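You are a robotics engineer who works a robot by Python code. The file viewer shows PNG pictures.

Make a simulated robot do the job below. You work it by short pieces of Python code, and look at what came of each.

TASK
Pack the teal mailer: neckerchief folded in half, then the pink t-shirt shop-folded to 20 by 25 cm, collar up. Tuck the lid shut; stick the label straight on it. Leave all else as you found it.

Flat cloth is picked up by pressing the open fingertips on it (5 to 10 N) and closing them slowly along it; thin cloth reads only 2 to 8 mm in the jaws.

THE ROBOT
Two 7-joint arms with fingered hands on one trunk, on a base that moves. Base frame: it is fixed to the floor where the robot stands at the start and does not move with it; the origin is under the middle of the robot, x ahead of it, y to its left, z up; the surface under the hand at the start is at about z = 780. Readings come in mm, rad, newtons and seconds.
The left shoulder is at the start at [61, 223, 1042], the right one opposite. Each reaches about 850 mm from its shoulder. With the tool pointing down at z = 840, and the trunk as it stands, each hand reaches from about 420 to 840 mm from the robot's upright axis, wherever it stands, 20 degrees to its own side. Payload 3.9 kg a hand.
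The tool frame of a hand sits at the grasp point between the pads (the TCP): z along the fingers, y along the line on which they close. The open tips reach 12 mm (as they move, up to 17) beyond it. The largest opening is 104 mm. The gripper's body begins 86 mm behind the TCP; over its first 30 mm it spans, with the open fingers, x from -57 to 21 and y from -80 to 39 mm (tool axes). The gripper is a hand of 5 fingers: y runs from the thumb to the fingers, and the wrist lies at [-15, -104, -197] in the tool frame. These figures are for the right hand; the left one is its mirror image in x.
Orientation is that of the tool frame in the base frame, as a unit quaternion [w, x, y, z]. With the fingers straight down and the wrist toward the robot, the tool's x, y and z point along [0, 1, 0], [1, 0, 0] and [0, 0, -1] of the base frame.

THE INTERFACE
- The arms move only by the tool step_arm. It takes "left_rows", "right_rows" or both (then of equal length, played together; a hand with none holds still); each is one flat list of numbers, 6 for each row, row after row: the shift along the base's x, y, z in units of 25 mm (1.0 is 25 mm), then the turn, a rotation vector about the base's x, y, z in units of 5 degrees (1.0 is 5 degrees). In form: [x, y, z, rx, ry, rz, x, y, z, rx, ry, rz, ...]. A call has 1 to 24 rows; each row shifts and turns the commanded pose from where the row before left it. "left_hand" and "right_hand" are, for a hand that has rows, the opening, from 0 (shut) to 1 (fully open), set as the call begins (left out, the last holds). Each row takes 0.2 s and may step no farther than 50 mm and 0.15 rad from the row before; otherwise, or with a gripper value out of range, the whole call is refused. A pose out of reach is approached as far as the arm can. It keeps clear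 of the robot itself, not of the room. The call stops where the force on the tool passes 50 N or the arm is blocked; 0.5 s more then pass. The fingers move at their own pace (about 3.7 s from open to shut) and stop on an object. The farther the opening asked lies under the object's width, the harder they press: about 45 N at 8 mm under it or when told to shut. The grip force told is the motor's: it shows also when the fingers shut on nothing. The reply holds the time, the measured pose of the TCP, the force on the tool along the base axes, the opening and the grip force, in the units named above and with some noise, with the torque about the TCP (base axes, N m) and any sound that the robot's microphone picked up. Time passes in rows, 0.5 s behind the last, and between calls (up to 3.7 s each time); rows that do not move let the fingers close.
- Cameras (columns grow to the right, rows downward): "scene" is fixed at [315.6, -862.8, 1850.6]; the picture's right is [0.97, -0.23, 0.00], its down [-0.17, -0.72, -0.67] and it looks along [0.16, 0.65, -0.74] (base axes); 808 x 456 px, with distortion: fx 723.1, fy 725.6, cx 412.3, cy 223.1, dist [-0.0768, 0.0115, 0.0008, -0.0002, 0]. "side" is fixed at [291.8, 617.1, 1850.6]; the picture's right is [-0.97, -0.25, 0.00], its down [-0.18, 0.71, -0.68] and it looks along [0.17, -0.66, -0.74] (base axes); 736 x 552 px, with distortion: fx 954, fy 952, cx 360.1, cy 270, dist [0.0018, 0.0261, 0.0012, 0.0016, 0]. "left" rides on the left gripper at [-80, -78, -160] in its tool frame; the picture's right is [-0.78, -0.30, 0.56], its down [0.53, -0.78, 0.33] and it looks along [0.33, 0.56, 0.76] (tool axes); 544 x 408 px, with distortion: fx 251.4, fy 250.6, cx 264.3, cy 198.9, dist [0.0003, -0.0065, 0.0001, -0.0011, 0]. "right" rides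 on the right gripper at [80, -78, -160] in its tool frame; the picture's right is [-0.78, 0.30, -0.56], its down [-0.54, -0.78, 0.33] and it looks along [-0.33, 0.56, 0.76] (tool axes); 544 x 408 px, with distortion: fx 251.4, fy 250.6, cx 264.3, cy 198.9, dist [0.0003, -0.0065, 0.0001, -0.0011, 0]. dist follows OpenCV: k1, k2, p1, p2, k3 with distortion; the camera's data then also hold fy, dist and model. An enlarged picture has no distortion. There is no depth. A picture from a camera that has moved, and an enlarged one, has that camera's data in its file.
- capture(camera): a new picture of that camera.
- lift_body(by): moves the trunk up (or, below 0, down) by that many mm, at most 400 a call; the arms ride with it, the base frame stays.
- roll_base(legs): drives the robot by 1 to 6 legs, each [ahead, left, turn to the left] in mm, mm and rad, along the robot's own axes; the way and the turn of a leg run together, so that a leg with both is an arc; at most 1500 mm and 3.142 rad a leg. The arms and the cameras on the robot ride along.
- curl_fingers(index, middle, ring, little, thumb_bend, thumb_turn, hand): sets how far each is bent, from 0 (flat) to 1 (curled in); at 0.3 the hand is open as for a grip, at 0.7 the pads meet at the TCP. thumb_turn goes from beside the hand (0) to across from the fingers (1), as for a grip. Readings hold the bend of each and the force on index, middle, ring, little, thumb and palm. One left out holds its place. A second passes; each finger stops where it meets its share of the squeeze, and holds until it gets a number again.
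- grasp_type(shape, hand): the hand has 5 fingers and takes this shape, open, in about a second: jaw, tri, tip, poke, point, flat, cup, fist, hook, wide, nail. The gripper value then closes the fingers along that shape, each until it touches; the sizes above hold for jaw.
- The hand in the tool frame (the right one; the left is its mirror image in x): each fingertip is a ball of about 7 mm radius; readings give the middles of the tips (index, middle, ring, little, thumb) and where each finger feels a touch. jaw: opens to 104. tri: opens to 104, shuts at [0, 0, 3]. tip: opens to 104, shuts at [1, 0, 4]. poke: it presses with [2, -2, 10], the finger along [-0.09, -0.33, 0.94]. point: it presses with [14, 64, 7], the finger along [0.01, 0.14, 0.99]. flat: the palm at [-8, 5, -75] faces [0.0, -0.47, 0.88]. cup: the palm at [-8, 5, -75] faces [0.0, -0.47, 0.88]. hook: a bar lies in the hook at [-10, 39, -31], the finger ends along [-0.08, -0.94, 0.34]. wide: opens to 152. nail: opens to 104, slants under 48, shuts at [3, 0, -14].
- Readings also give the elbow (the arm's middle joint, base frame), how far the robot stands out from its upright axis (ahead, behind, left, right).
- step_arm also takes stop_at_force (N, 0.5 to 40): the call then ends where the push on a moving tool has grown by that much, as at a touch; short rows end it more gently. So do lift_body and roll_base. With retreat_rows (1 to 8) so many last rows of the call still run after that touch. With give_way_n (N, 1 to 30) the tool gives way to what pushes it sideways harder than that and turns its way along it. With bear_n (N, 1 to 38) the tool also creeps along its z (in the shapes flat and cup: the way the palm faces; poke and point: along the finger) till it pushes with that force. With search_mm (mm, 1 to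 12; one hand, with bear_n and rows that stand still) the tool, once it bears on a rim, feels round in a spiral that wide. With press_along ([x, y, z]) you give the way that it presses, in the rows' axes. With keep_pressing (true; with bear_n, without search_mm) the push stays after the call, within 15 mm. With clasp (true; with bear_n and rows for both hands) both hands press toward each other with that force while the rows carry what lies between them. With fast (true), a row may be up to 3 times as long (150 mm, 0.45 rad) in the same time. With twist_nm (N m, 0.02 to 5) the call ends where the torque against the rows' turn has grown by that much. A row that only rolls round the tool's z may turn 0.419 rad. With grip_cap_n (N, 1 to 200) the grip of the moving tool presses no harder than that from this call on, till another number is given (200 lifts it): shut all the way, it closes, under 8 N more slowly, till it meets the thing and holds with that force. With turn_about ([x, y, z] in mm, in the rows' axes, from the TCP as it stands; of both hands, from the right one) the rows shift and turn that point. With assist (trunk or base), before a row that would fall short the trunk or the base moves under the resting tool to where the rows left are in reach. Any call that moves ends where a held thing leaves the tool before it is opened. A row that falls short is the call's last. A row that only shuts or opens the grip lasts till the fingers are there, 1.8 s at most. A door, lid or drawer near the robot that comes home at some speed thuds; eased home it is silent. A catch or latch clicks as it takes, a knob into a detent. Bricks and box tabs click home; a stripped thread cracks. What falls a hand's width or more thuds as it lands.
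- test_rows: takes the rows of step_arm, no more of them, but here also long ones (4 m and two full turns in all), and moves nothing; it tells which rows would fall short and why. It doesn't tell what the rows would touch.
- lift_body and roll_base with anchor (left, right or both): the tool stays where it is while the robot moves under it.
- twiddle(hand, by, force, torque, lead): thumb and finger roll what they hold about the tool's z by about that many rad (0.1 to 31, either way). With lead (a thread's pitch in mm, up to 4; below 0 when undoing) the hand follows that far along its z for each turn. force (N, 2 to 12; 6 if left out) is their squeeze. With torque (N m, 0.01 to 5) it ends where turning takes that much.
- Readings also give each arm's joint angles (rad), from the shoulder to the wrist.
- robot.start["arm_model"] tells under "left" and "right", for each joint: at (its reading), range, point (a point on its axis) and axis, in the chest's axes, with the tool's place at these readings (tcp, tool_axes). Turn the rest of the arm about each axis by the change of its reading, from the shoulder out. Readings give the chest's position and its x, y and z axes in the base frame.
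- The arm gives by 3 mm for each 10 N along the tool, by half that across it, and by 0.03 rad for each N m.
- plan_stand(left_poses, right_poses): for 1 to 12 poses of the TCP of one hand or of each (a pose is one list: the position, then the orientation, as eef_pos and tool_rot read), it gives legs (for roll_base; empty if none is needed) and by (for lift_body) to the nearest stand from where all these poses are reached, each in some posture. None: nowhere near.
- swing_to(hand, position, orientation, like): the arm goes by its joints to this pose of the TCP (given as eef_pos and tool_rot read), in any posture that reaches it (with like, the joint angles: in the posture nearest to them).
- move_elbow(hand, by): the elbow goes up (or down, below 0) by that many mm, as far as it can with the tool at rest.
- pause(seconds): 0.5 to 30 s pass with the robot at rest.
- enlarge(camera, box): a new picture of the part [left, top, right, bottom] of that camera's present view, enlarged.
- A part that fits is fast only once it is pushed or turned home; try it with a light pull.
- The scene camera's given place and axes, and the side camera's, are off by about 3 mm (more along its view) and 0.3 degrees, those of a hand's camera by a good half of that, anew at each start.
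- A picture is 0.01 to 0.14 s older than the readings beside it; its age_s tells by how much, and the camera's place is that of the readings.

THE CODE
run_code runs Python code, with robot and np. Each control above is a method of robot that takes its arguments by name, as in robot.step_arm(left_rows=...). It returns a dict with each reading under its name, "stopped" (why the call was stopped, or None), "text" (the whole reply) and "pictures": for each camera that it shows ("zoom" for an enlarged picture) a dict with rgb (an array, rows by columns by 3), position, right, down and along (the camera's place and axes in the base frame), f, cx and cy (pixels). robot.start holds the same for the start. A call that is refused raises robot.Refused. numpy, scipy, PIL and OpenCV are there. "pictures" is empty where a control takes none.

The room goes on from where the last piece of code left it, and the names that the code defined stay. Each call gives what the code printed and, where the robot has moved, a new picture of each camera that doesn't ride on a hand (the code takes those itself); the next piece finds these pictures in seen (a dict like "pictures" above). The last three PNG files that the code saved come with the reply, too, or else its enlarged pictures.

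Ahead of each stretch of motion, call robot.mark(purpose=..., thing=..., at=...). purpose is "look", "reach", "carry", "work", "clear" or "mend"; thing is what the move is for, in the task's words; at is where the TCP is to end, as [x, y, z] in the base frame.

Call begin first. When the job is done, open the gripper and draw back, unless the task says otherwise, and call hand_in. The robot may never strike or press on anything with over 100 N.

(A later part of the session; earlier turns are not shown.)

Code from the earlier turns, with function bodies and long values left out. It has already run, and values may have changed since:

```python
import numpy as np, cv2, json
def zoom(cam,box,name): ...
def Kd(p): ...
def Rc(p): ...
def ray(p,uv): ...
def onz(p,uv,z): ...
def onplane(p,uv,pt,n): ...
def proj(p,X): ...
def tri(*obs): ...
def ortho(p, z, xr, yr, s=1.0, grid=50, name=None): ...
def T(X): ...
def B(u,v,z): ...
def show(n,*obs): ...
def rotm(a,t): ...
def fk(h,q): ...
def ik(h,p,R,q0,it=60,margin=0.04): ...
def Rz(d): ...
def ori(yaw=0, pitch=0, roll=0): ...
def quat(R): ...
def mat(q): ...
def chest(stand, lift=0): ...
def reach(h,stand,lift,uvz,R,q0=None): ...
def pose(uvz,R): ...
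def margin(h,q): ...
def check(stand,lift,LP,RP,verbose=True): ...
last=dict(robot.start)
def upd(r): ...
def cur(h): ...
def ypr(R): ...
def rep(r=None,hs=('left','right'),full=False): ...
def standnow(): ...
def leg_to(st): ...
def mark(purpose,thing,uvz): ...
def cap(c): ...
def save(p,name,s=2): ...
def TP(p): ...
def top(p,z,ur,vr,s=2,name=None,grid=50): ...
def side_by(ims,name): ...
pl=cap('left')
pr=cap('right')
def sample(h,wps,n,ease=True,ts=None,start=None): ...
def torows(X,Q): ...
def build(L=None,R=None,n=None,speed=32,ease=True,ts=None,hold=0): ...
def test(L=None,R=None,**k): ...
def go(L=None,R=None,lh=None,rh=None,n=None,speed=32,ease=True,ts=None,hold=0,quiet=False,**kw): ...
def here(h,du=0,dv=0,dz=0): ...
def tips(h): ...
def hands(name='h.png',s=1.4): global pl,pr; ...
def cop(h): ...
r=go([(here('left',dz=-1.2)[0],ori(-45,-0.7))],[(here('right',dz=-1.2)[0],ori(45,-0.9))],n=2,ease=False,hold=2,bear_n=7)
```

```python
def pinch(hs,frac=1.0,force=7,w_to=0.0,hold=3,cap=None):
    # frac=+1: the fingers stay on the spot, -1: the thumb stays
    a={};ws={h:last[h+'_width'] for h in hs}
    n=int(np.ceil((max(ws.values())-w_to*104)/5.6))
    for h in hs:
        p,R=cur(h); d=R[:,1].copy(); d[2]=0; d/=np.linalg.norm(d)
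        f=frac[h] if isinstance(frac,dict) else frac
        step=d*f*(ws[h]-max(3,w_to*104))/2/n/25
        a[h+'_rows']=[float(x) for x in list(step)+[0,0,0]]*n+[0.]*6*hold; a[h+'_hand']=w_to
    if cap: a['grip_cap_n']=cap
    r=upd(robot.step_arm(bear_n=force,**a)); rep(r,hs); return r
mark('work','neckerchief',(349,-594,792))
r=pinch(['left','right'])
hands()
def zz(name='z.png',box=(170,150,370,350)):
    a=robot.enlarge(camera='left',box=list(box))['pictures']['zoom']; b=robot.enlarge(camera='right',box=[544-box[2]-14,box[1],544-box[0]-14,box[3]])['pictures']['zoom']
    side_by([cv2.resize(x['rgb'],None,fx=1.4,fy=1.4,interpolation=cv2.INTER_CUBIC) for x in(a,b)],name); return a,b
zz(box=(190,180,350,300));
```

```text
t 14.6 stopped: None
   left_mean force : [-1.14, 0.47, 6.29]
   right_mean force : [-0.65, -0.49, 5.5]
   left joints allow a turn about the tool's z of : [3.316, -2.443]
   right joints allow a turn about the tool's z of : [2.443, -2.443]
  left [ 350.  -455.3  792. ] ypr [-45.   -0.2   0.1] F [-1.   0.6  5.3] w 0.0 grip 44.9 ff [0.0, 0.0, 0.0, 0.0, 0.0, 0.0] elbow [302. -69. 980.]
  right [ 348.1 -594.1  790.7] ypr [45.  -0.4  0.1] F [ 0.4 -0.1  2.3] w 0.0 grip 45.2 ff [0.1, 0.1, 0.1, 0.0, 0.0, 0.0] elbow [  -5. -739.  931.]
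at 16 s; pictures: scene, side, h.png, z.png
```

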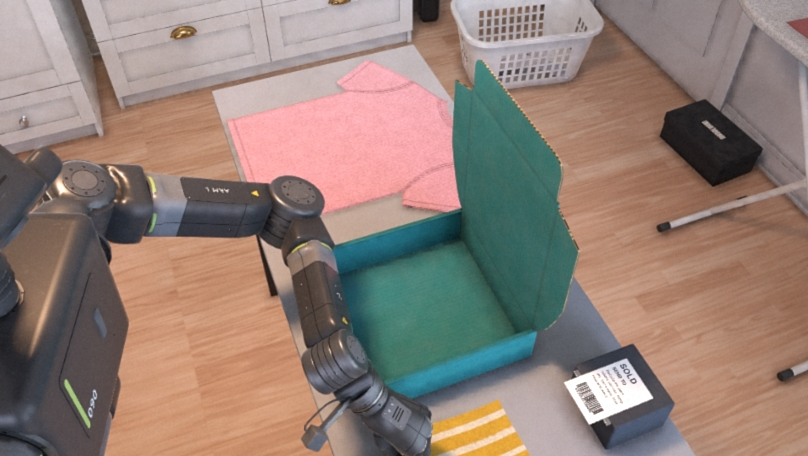

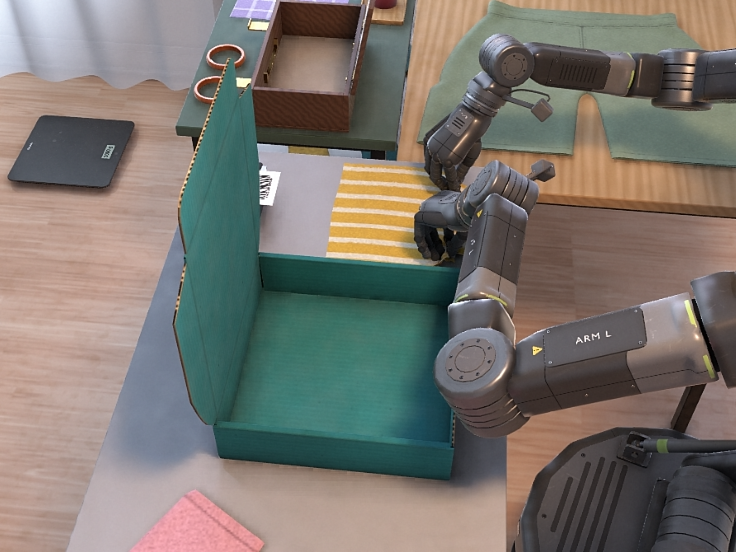

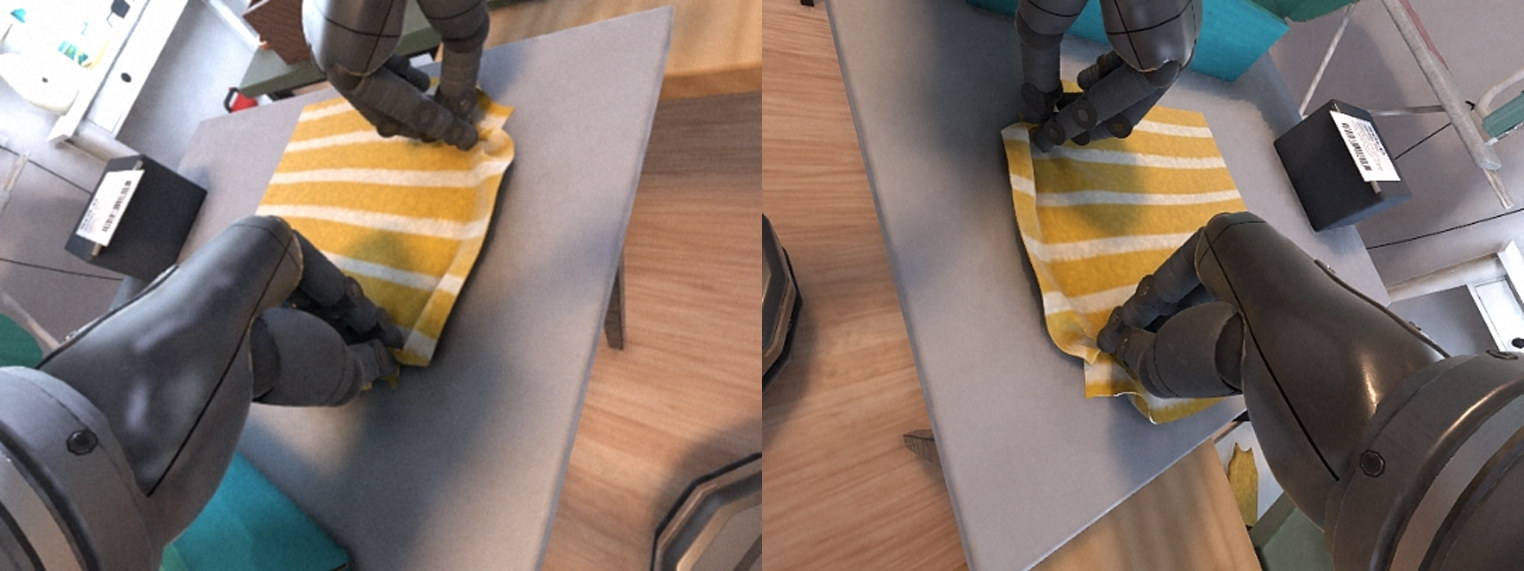

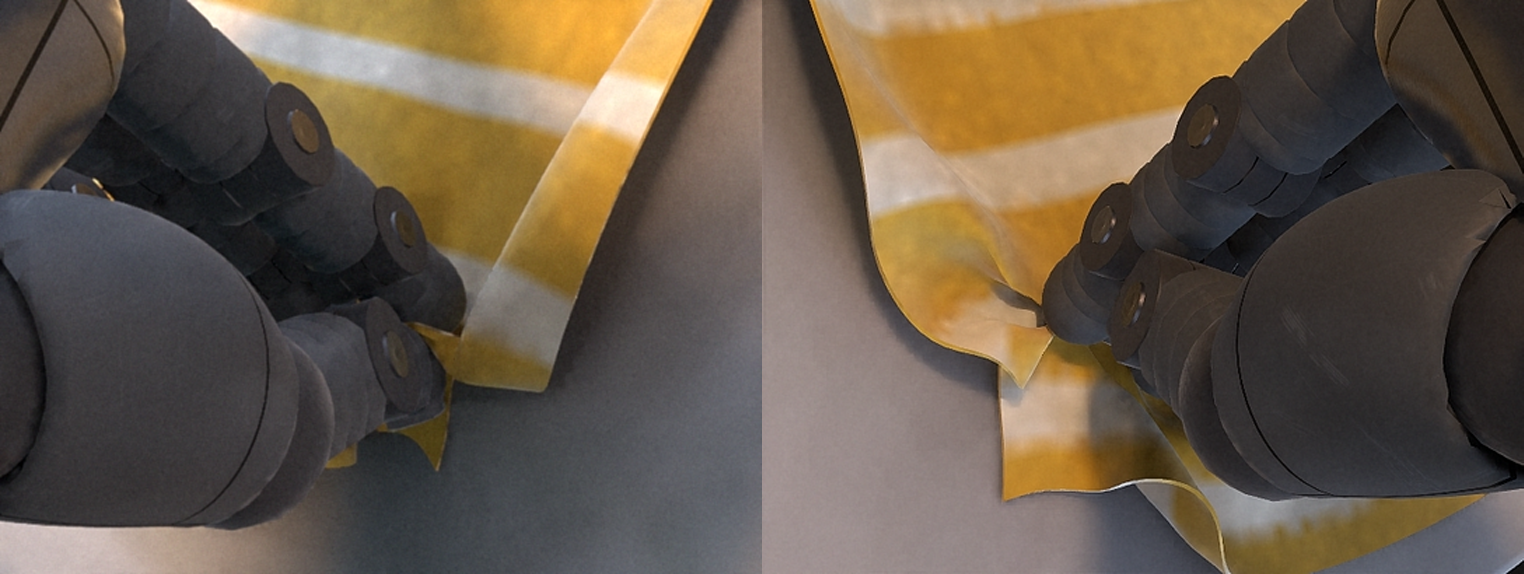

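```python
mark('work','neckerchief',(490,-599,803))
r=go([((353,-455,815),ori(-44,-1)),((375,-455,843),ori(-40,-5))],[((351,-594,815),ori(44,-1)),((373,-595,843),ori(40,-5))],n=5)
hands(); zz(box=(170,160,370,310))
D=cap('side')
side_by([top(D,781,(280,600),(-700,-370),1.5),top(pl,781,(280,600),(-700,-370),1.5),top(pr,781,(280,600),(-700,-370),1.5)],'t.png')
```

```text
t 18.2 stopped: None
   left joints allow a turn about the tool's z of : [2.443, -2.443]
   right joints allow a turn about the tool's z of : [1.745, -1.745]
  left [ 375.3 -453.7  838.9] ypr [-40.1  -5.2   0.3] F [0.4 0.1 0.1] w 0.0 grip 45.1 ff [0.1, 0.1, 0.1, 0.1, 0.1, 0.1] elbow [ 315.  -86. 1008.]
  right [ 372.9 -595.5  839.8] ypr [40.  -5.3  0. ] F [-0.3  0.5  0. ] w 0.0 grip 2.6 ff [0.1, 0.0, 0.0, 0.1, 0.1, 0.0] elbow [  36. -735.  956.]
at 20 s; pictures: scene, side, h.png, z.png, t.png
```

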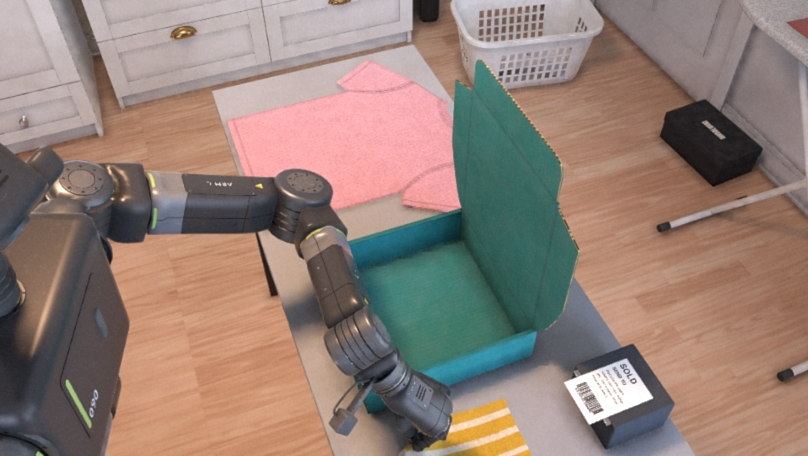

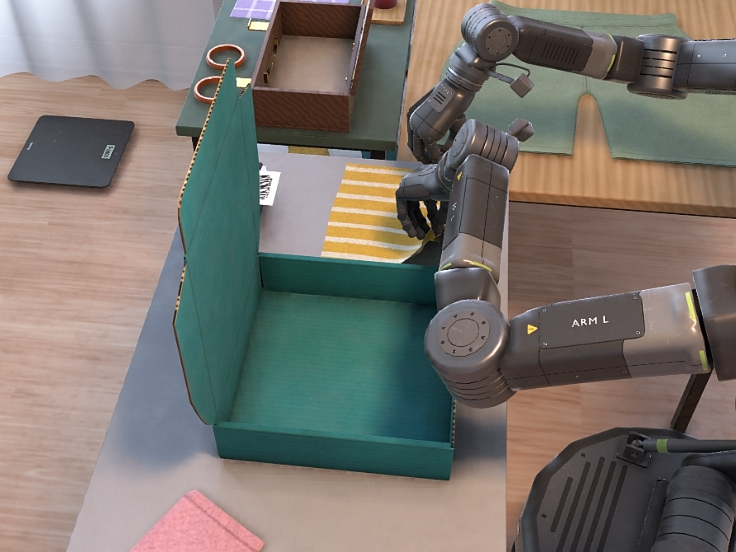

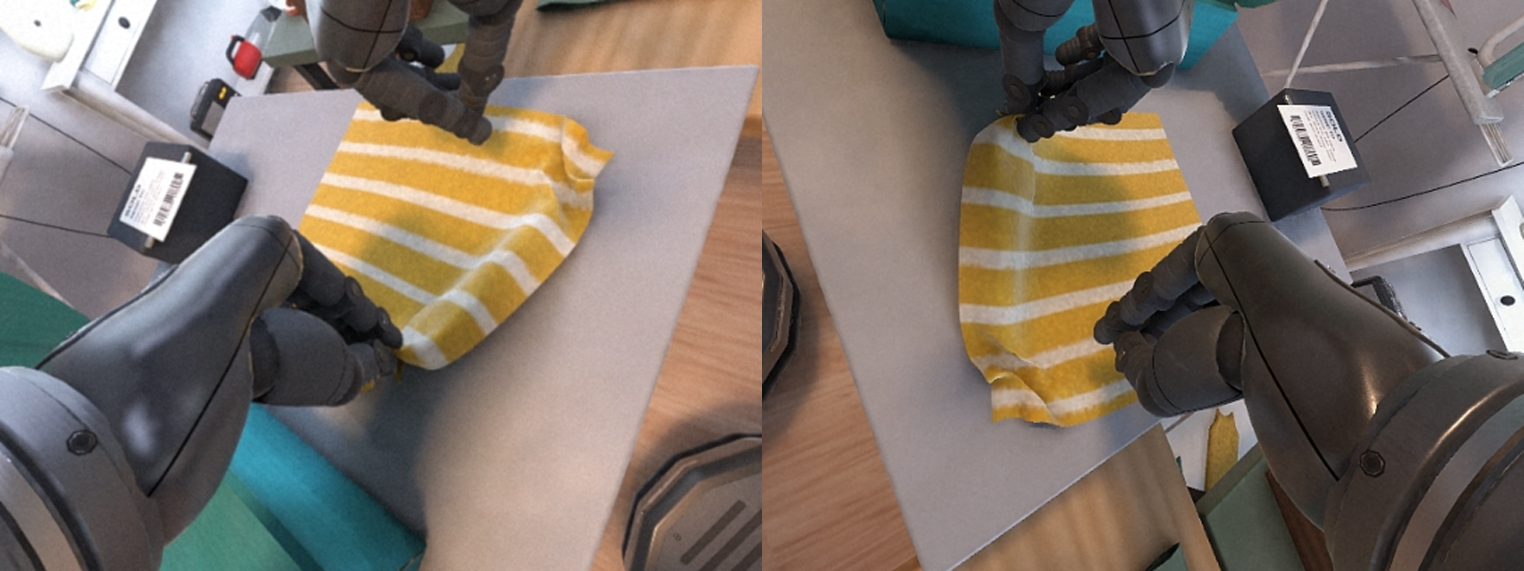

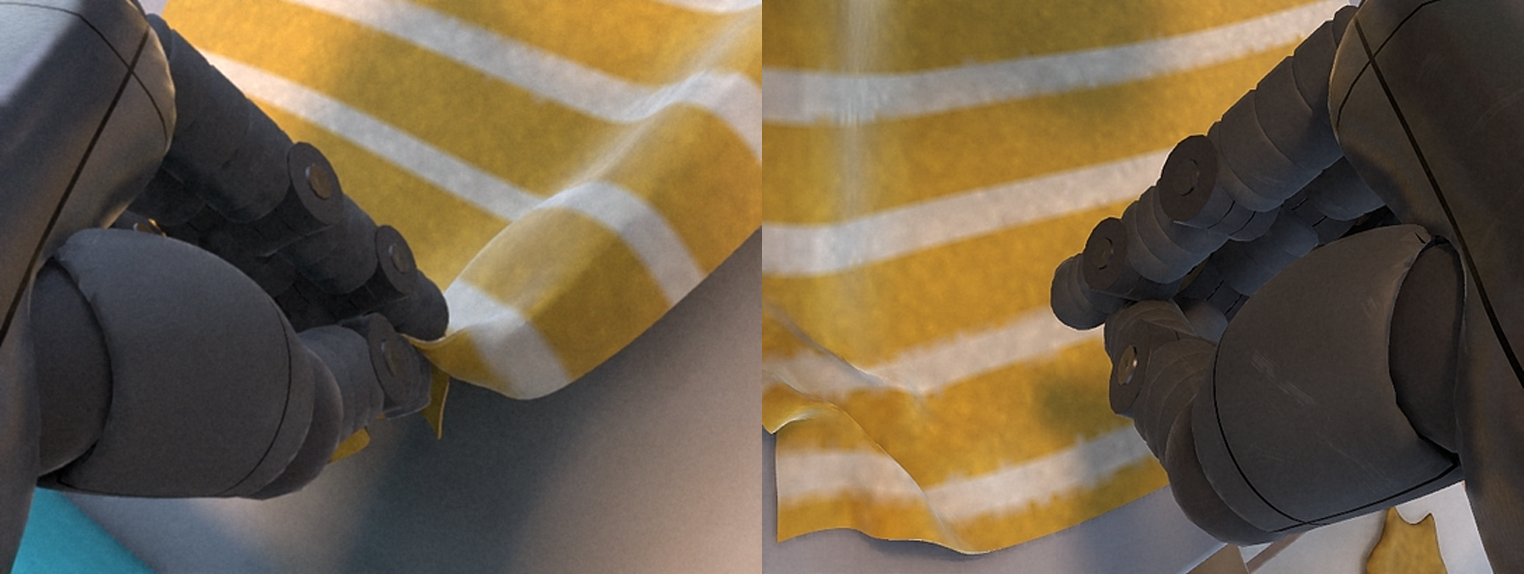

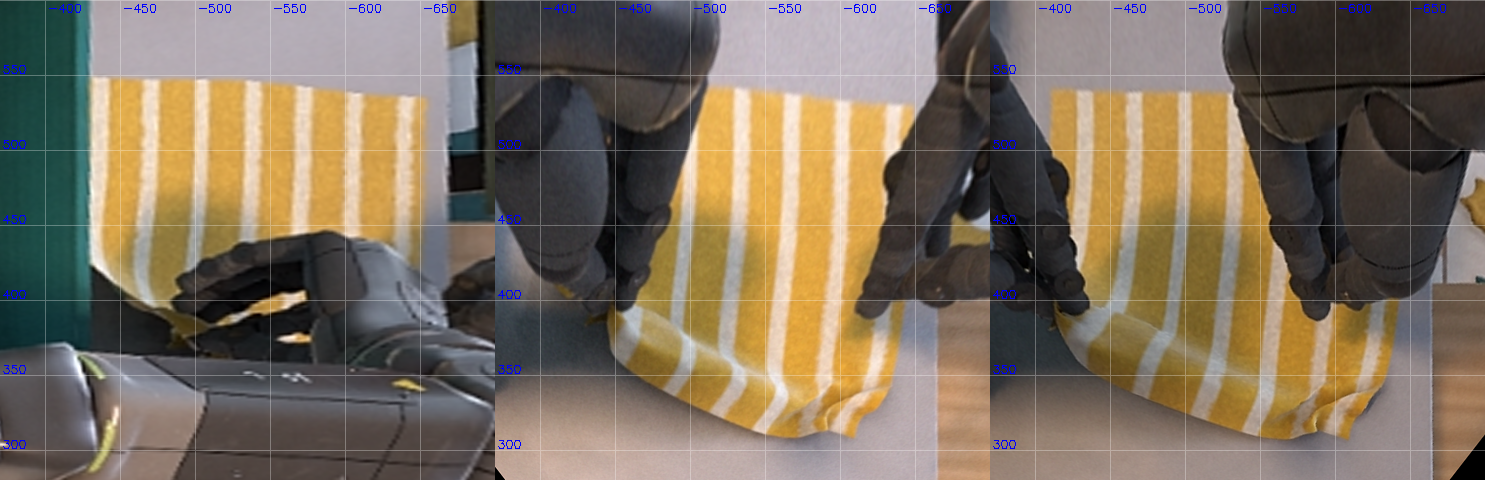

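```python
a=robot.enlarge(camera='left',box=[340,50,460,170])['pictures']['zoom']; b=robot.enlarge(camera='right',box=[120,210,260,330])['pictures']['zoom']
side_by([cv2.resize(x['rgb'],None,fx=1.4,fy=1.4,interpolation=cv2.INTER_CUBIC) for x in(a,b)],'z.png')
side_by([top(a,783,(280,420),(-660,-520),5,grid=20),top(b,783,(280,420),(-660,-520),5,grid=20)],'t.png')
print(last['right_fingertips'],last['left_fingertips'],last['right_bend'],last['left_bend'])
```

```text
[[9.3, 2.3, 3.5], [-12.5, 1.2, 2.8], [-26.6, 4.2, 0.6], [-43.5, 4.8, -11.6], [-0.3, 1.8, -3.3]] [[-7.2, 2.5, 4.4], [10.5, 2.5, 5.6], [26.7, -0.1, 0.7], [43.5, 2.3, -11.1], [1.0, -5.6, 2.9]] [0.7, 0.72, 0.71, 0.71, 0.76, 1.0] [0.7, 0.71, 0.72, 0.72, 0.7, 1.0]
at 20 s; pictures: z.png, t.png
```

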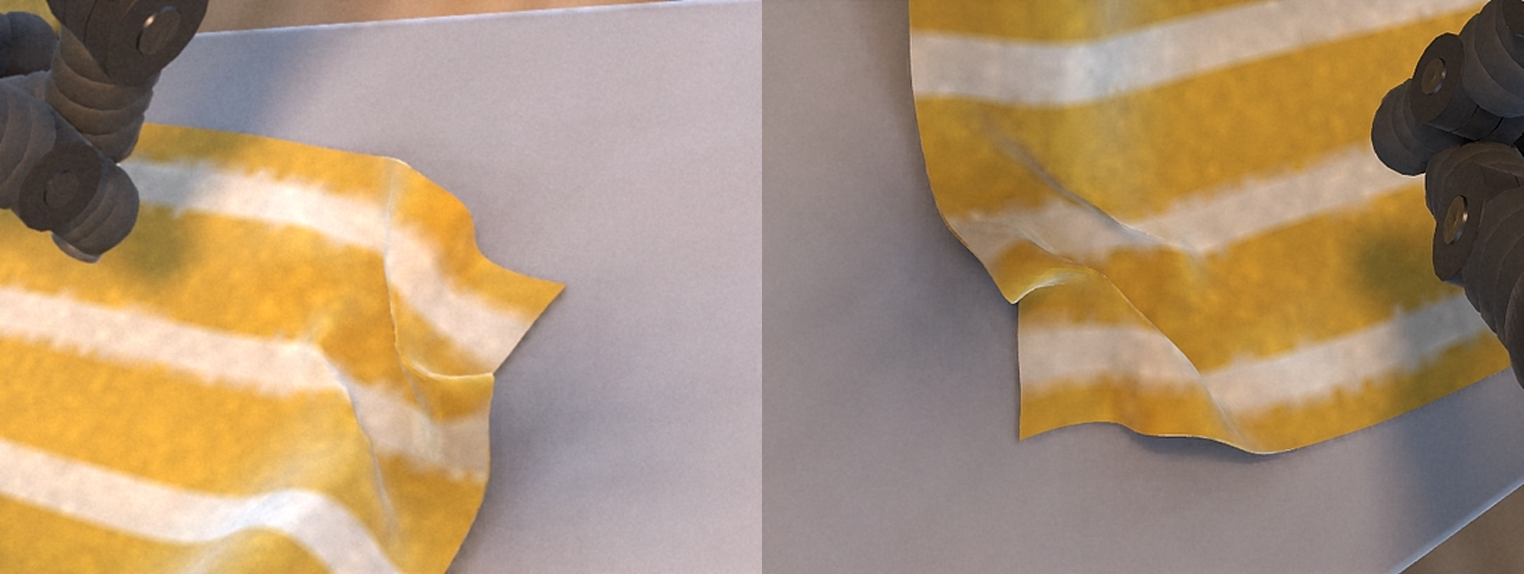

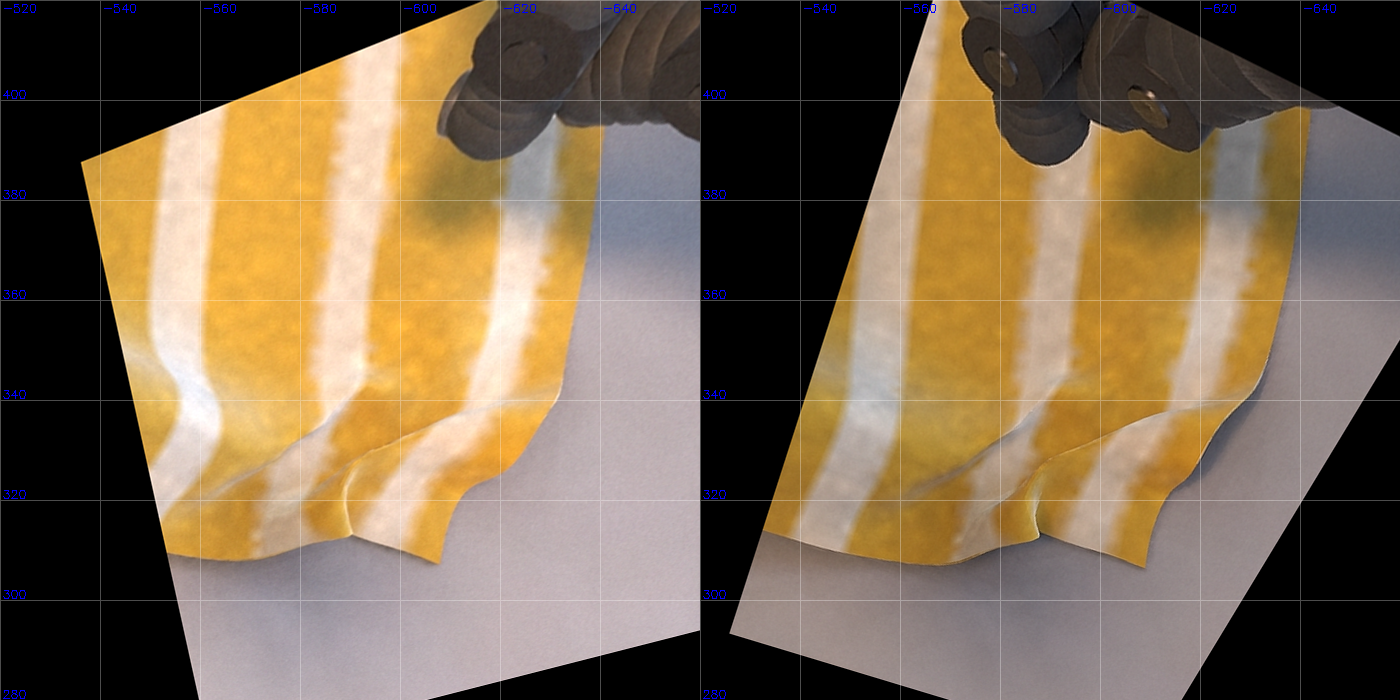

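```python
mark('mend','neckerchief',(346,-589,792))
r=go(R=[((352,-590,815),ori(36,-1)),((346,-589,795),ori(35,0))],rh=0.40,n=7,grip_cap_n=15,quiet=True)
r=upd(robot.step_arm(right_rows=[0]*6*4,bear_n=9)); rep(r,['right']); cop('right'); print(tips('right'))
hands()
```

```text
t 23.4 stopped: None
   left_mean force : [0.24, 0.14, 0.14]
   right_mean force : [-0.37, -0.06, 5.54]
   right_touch : [None, None, None, None, [3.3, -31.4, 12.4]]
   right joints allow a turn about the tool's z of : [2.094, -2.793]
  right [ 346.3 -589.3  791.8] ypr [35.  -0.  -0.3] F [-0.6 -0.2 10.6] w 41.0 grip 0.1 ff [0.0, 0.1, 0.0, 0.0, 2.2, 0.1] elbow [ -16. -740.  924.]
right tool F [  0.1  -0.6 -10.6] tool T [ 0.26  -0.045  0.019] centre of pressure x,y [ -4.4 -23.9]
[[ 365.1 -568.9  787.4]
 [ 374.7 -583.2  788.7]
 [ 386.1 -595.   792.1]
 [ 395.  -606.8  804. ]
 [ 325.1 -605.7  788.5]]
at 24 s; pictures: scene, side, h.png
```

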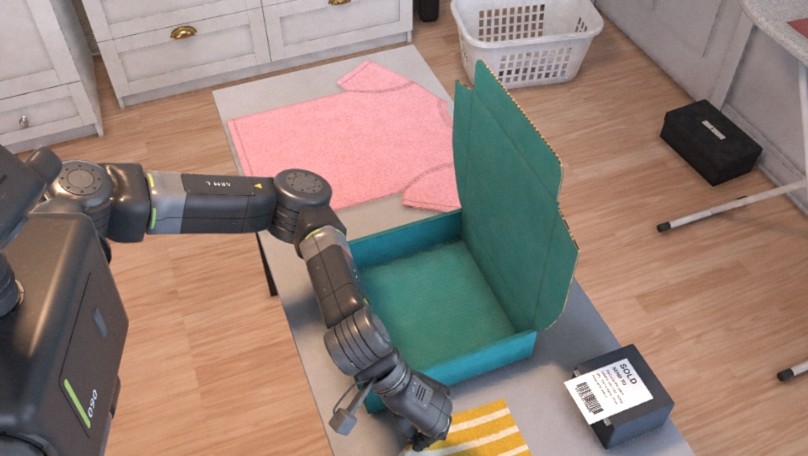

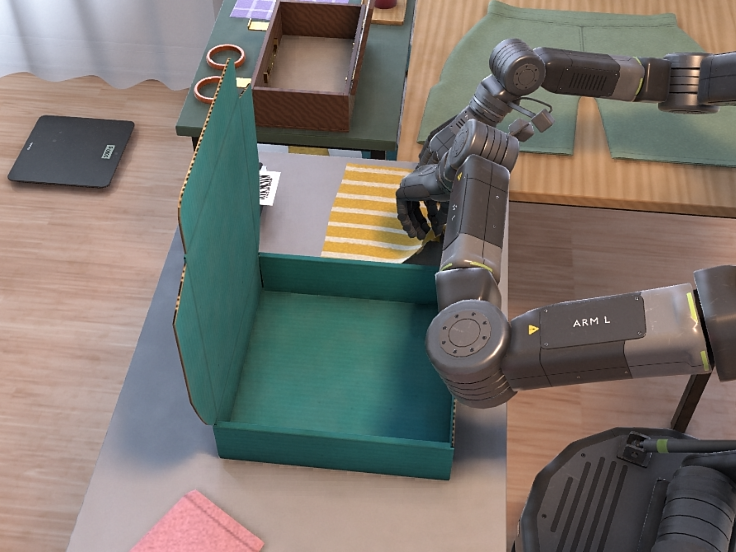

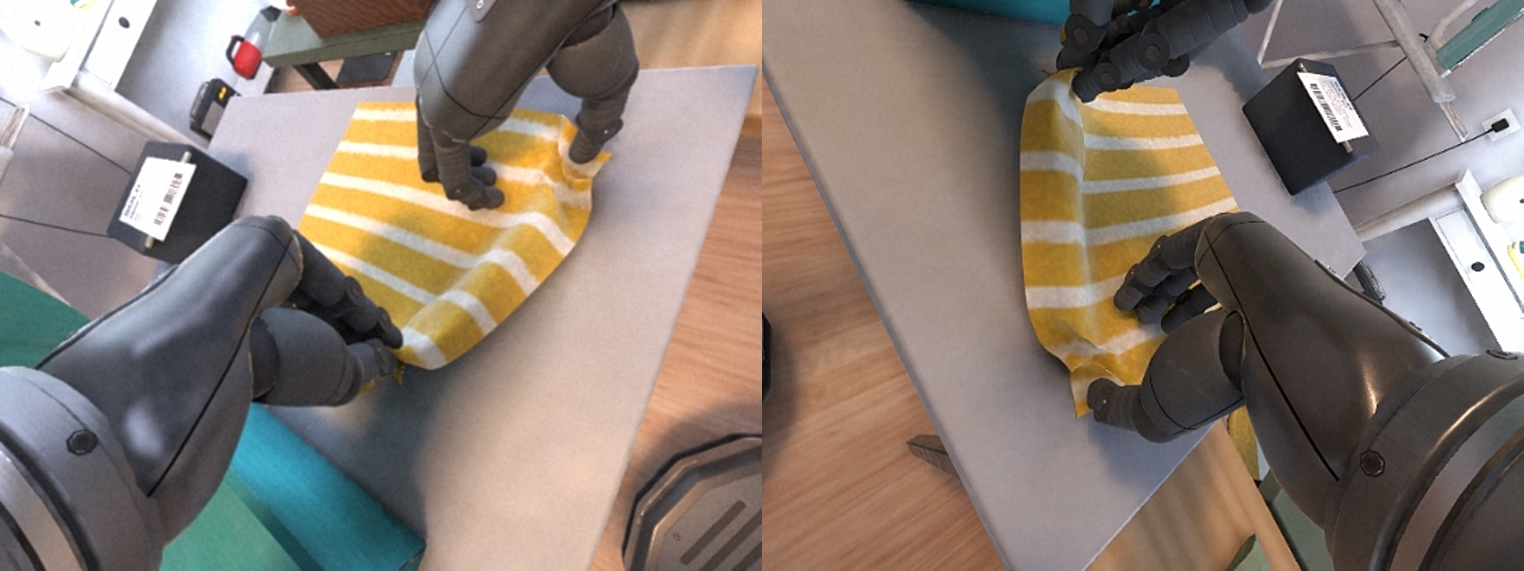

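```python
r=pinch(['right'],frac=0.3,force=8,cap=15); print(last['right_fingertips'],last['right_bend'])
hands(); zz(box=(190,170,370,305));
```

```text
t 28.6 stopped: None
   left_mean force : [0.06, 0.09, 0.0]
   right_mean force : [-1.5, -0.95, 7.73]
   right_touch : [None, None, None, None, [2.0, -12.4, 11.9]]
   right joints allow a turn about the tool's z of : [2.094, -2.793]
  right [ 350.5 -586.   792.1] ypr [35.   0.  -0.1] F [-1.6 -0.8  7.8] w 0.0 grip 15.2 ff [0.1, 0.1, 0.0, 0.0, 2.2, 0.1] elbow [ -12. -737.  924.]
[[5.6, 3.1, 3.9], [-11.1, 1.9, 4.1], [-28.6, 0.6, 0.7], [-43.1, 0.8, -12.0], [-0.9, -8.8, 3.3]] [0.69, 0.71, 0.72, 0.72, 0.7, 1.0]
at 30 s; pictures: scene, side, h.png, z.png
```

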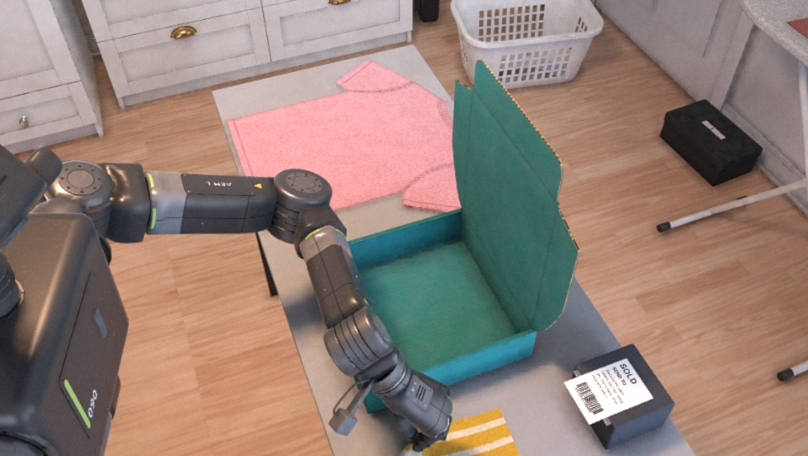

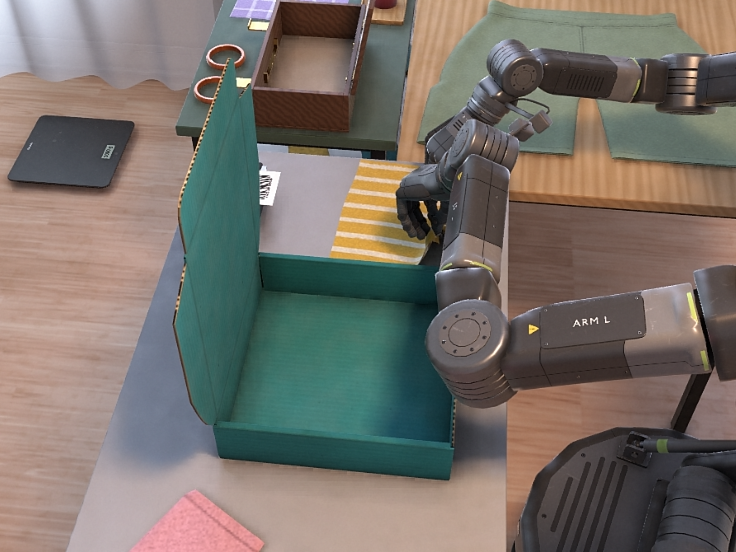

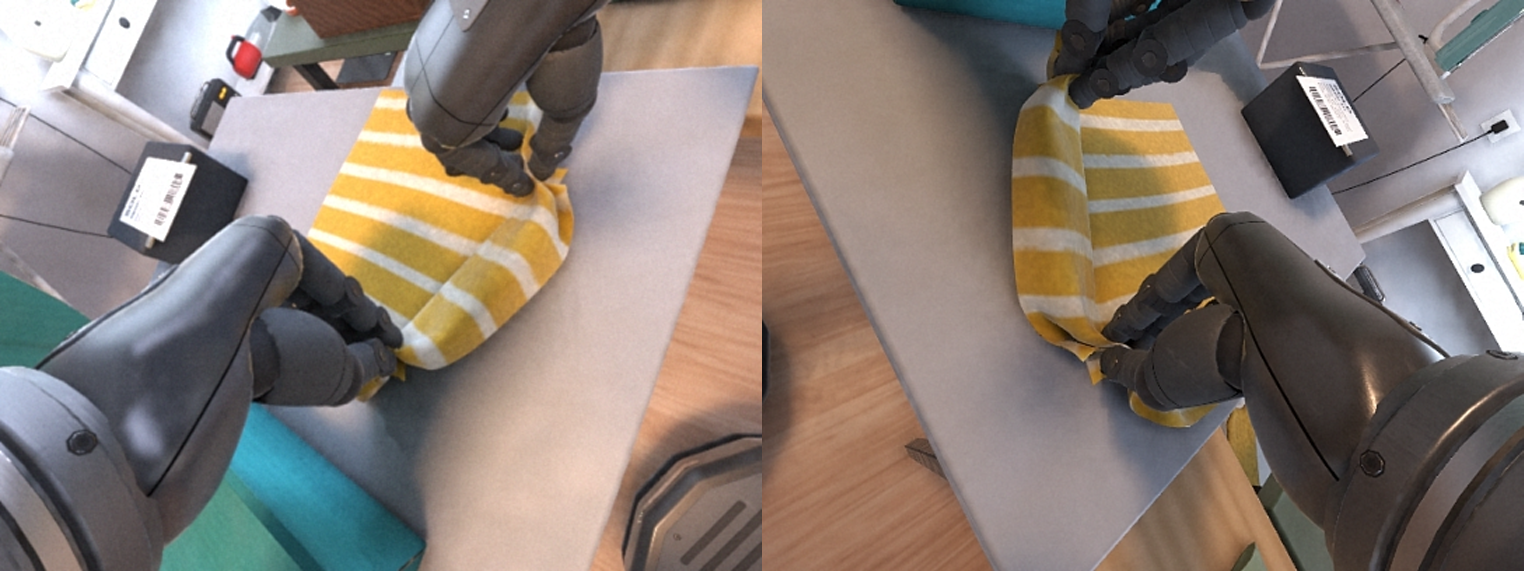

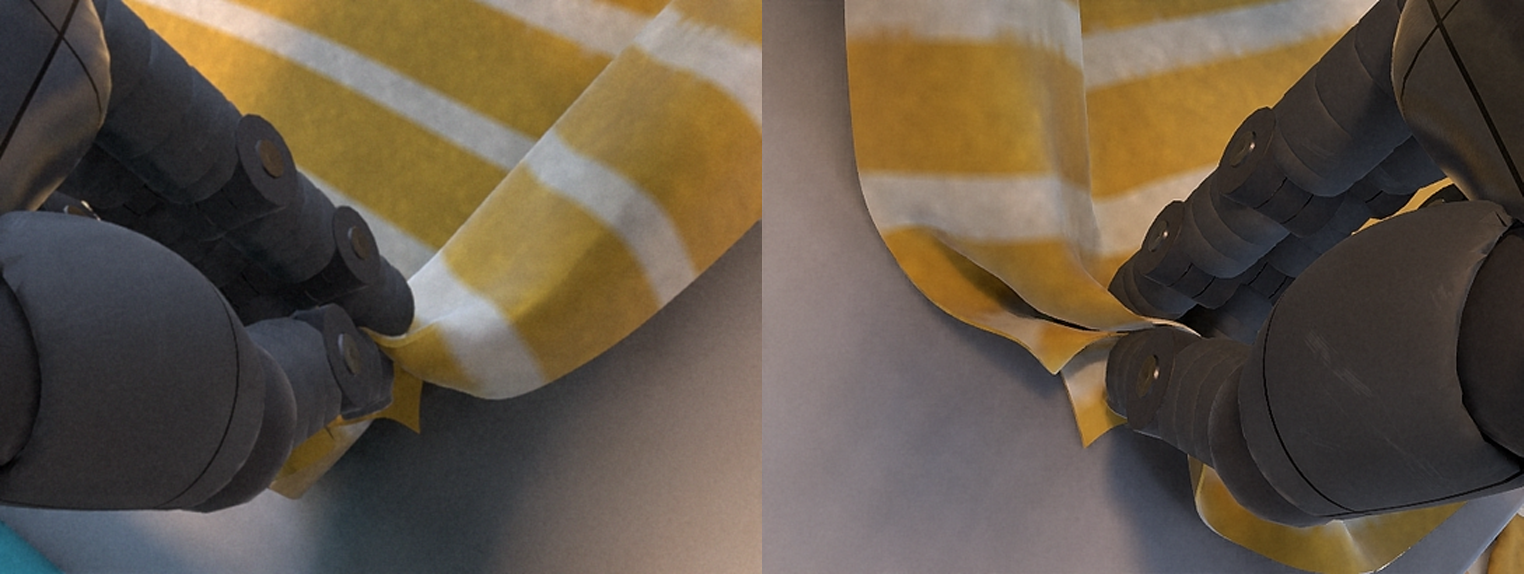

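```python
D=robot.enlarge(camera='side',box=[310,140,510,290])['pictures']['zoom']; S=cap('scene')
side_by([top(D,781,(250,580),(-700,-370),1.5),top(pl,781,(250,580),(-700,-370),1.5),top(pr,781,(250,580),(-700,-370),1.5)],'t.png')
```

```text
at 31 s; pictures: t.png
```

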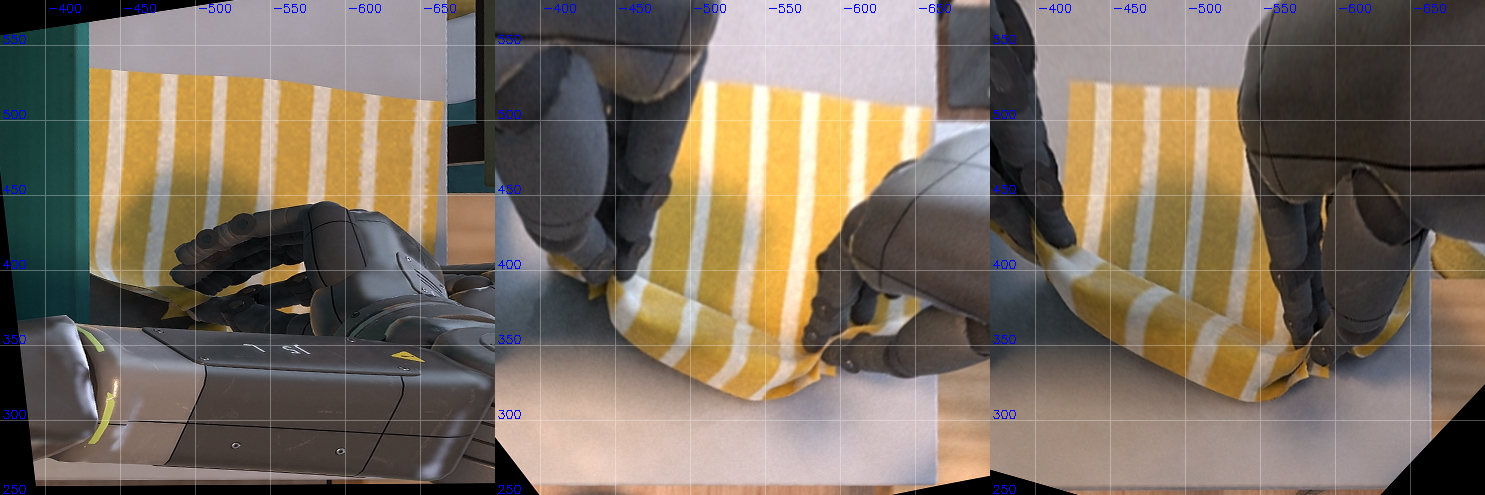

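```python
mark('mend','neckerchief',(334,-456,793))
r=go(L=[((345,-455,826),ori(-43,-6)),((332,-456,808),ori(-45,-3)),((334,-456,794),ori(-45,0))],n=6,quiet=True)
def spread(ws,frac=1.0,force=4,hold=1):
    a={}; n=int(np.ceil(max(ws.values())/5.6))
    for h,w in ws.items():
        p,R=cur(h); d=R[:,1].copy(); d[2]=0; d/=np.linalg.norm(d); k=int(np.ceil(w/5.6))
        f=frac[h] if isinstance(frac,dict) else frac
        step=-d*f*w/2/k/25
        a[h+'_rows']=[float(x) for x in list(step)+[0,0,0]]*k+[0.]*6*(hold+n-k); a[h+'_hand']=w/104
    r=upd(robot.step_arm(bear_n=force,**a)); rep(r,list(ws)); return r
r=upd(robot.step_arm(left_rows=[0]*6*2,right_rows=[0]*6*2,bear_n=4))
r=spread({'left':48,'right':68})
hands()
side_by([top(pl,781,(230,580),(-700,-370),2),top(pr,781,(230,580),(-700,-370),2)],'t.png')
```

```text
t 36.7 stopped: None
   left_touch : [None, None, None, None, [-3.3, -35.4, 11.6]]
   left joints allow a turn about the tool's z of : [3.665, -2.094]
   right joints allow a turn about the tool's z of : [1.745, -2.793]
  left [ 316.2 -439.4  791.5] ypr [-45.    0.2  -0.2] F [ 0.1 -0.4  4.4] w 48.2 grip 0.1 ff [0.0, 0.0, 0.0, 0.0, 0.5, 0.0] elbow [296. -54. 970.]
  right [ 322.9 -604.5  791.5] ypr [35.   0.2  0.1] F [0.1 1.1 4.4] w 38.9 grip 1.1 ff [0.3, 0.0, 0.0, 0.0, 0.1, 0.0] elbow [ -42. -752.  928.]
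at 37 s; pictures: scene, side, h.png, t.png
```

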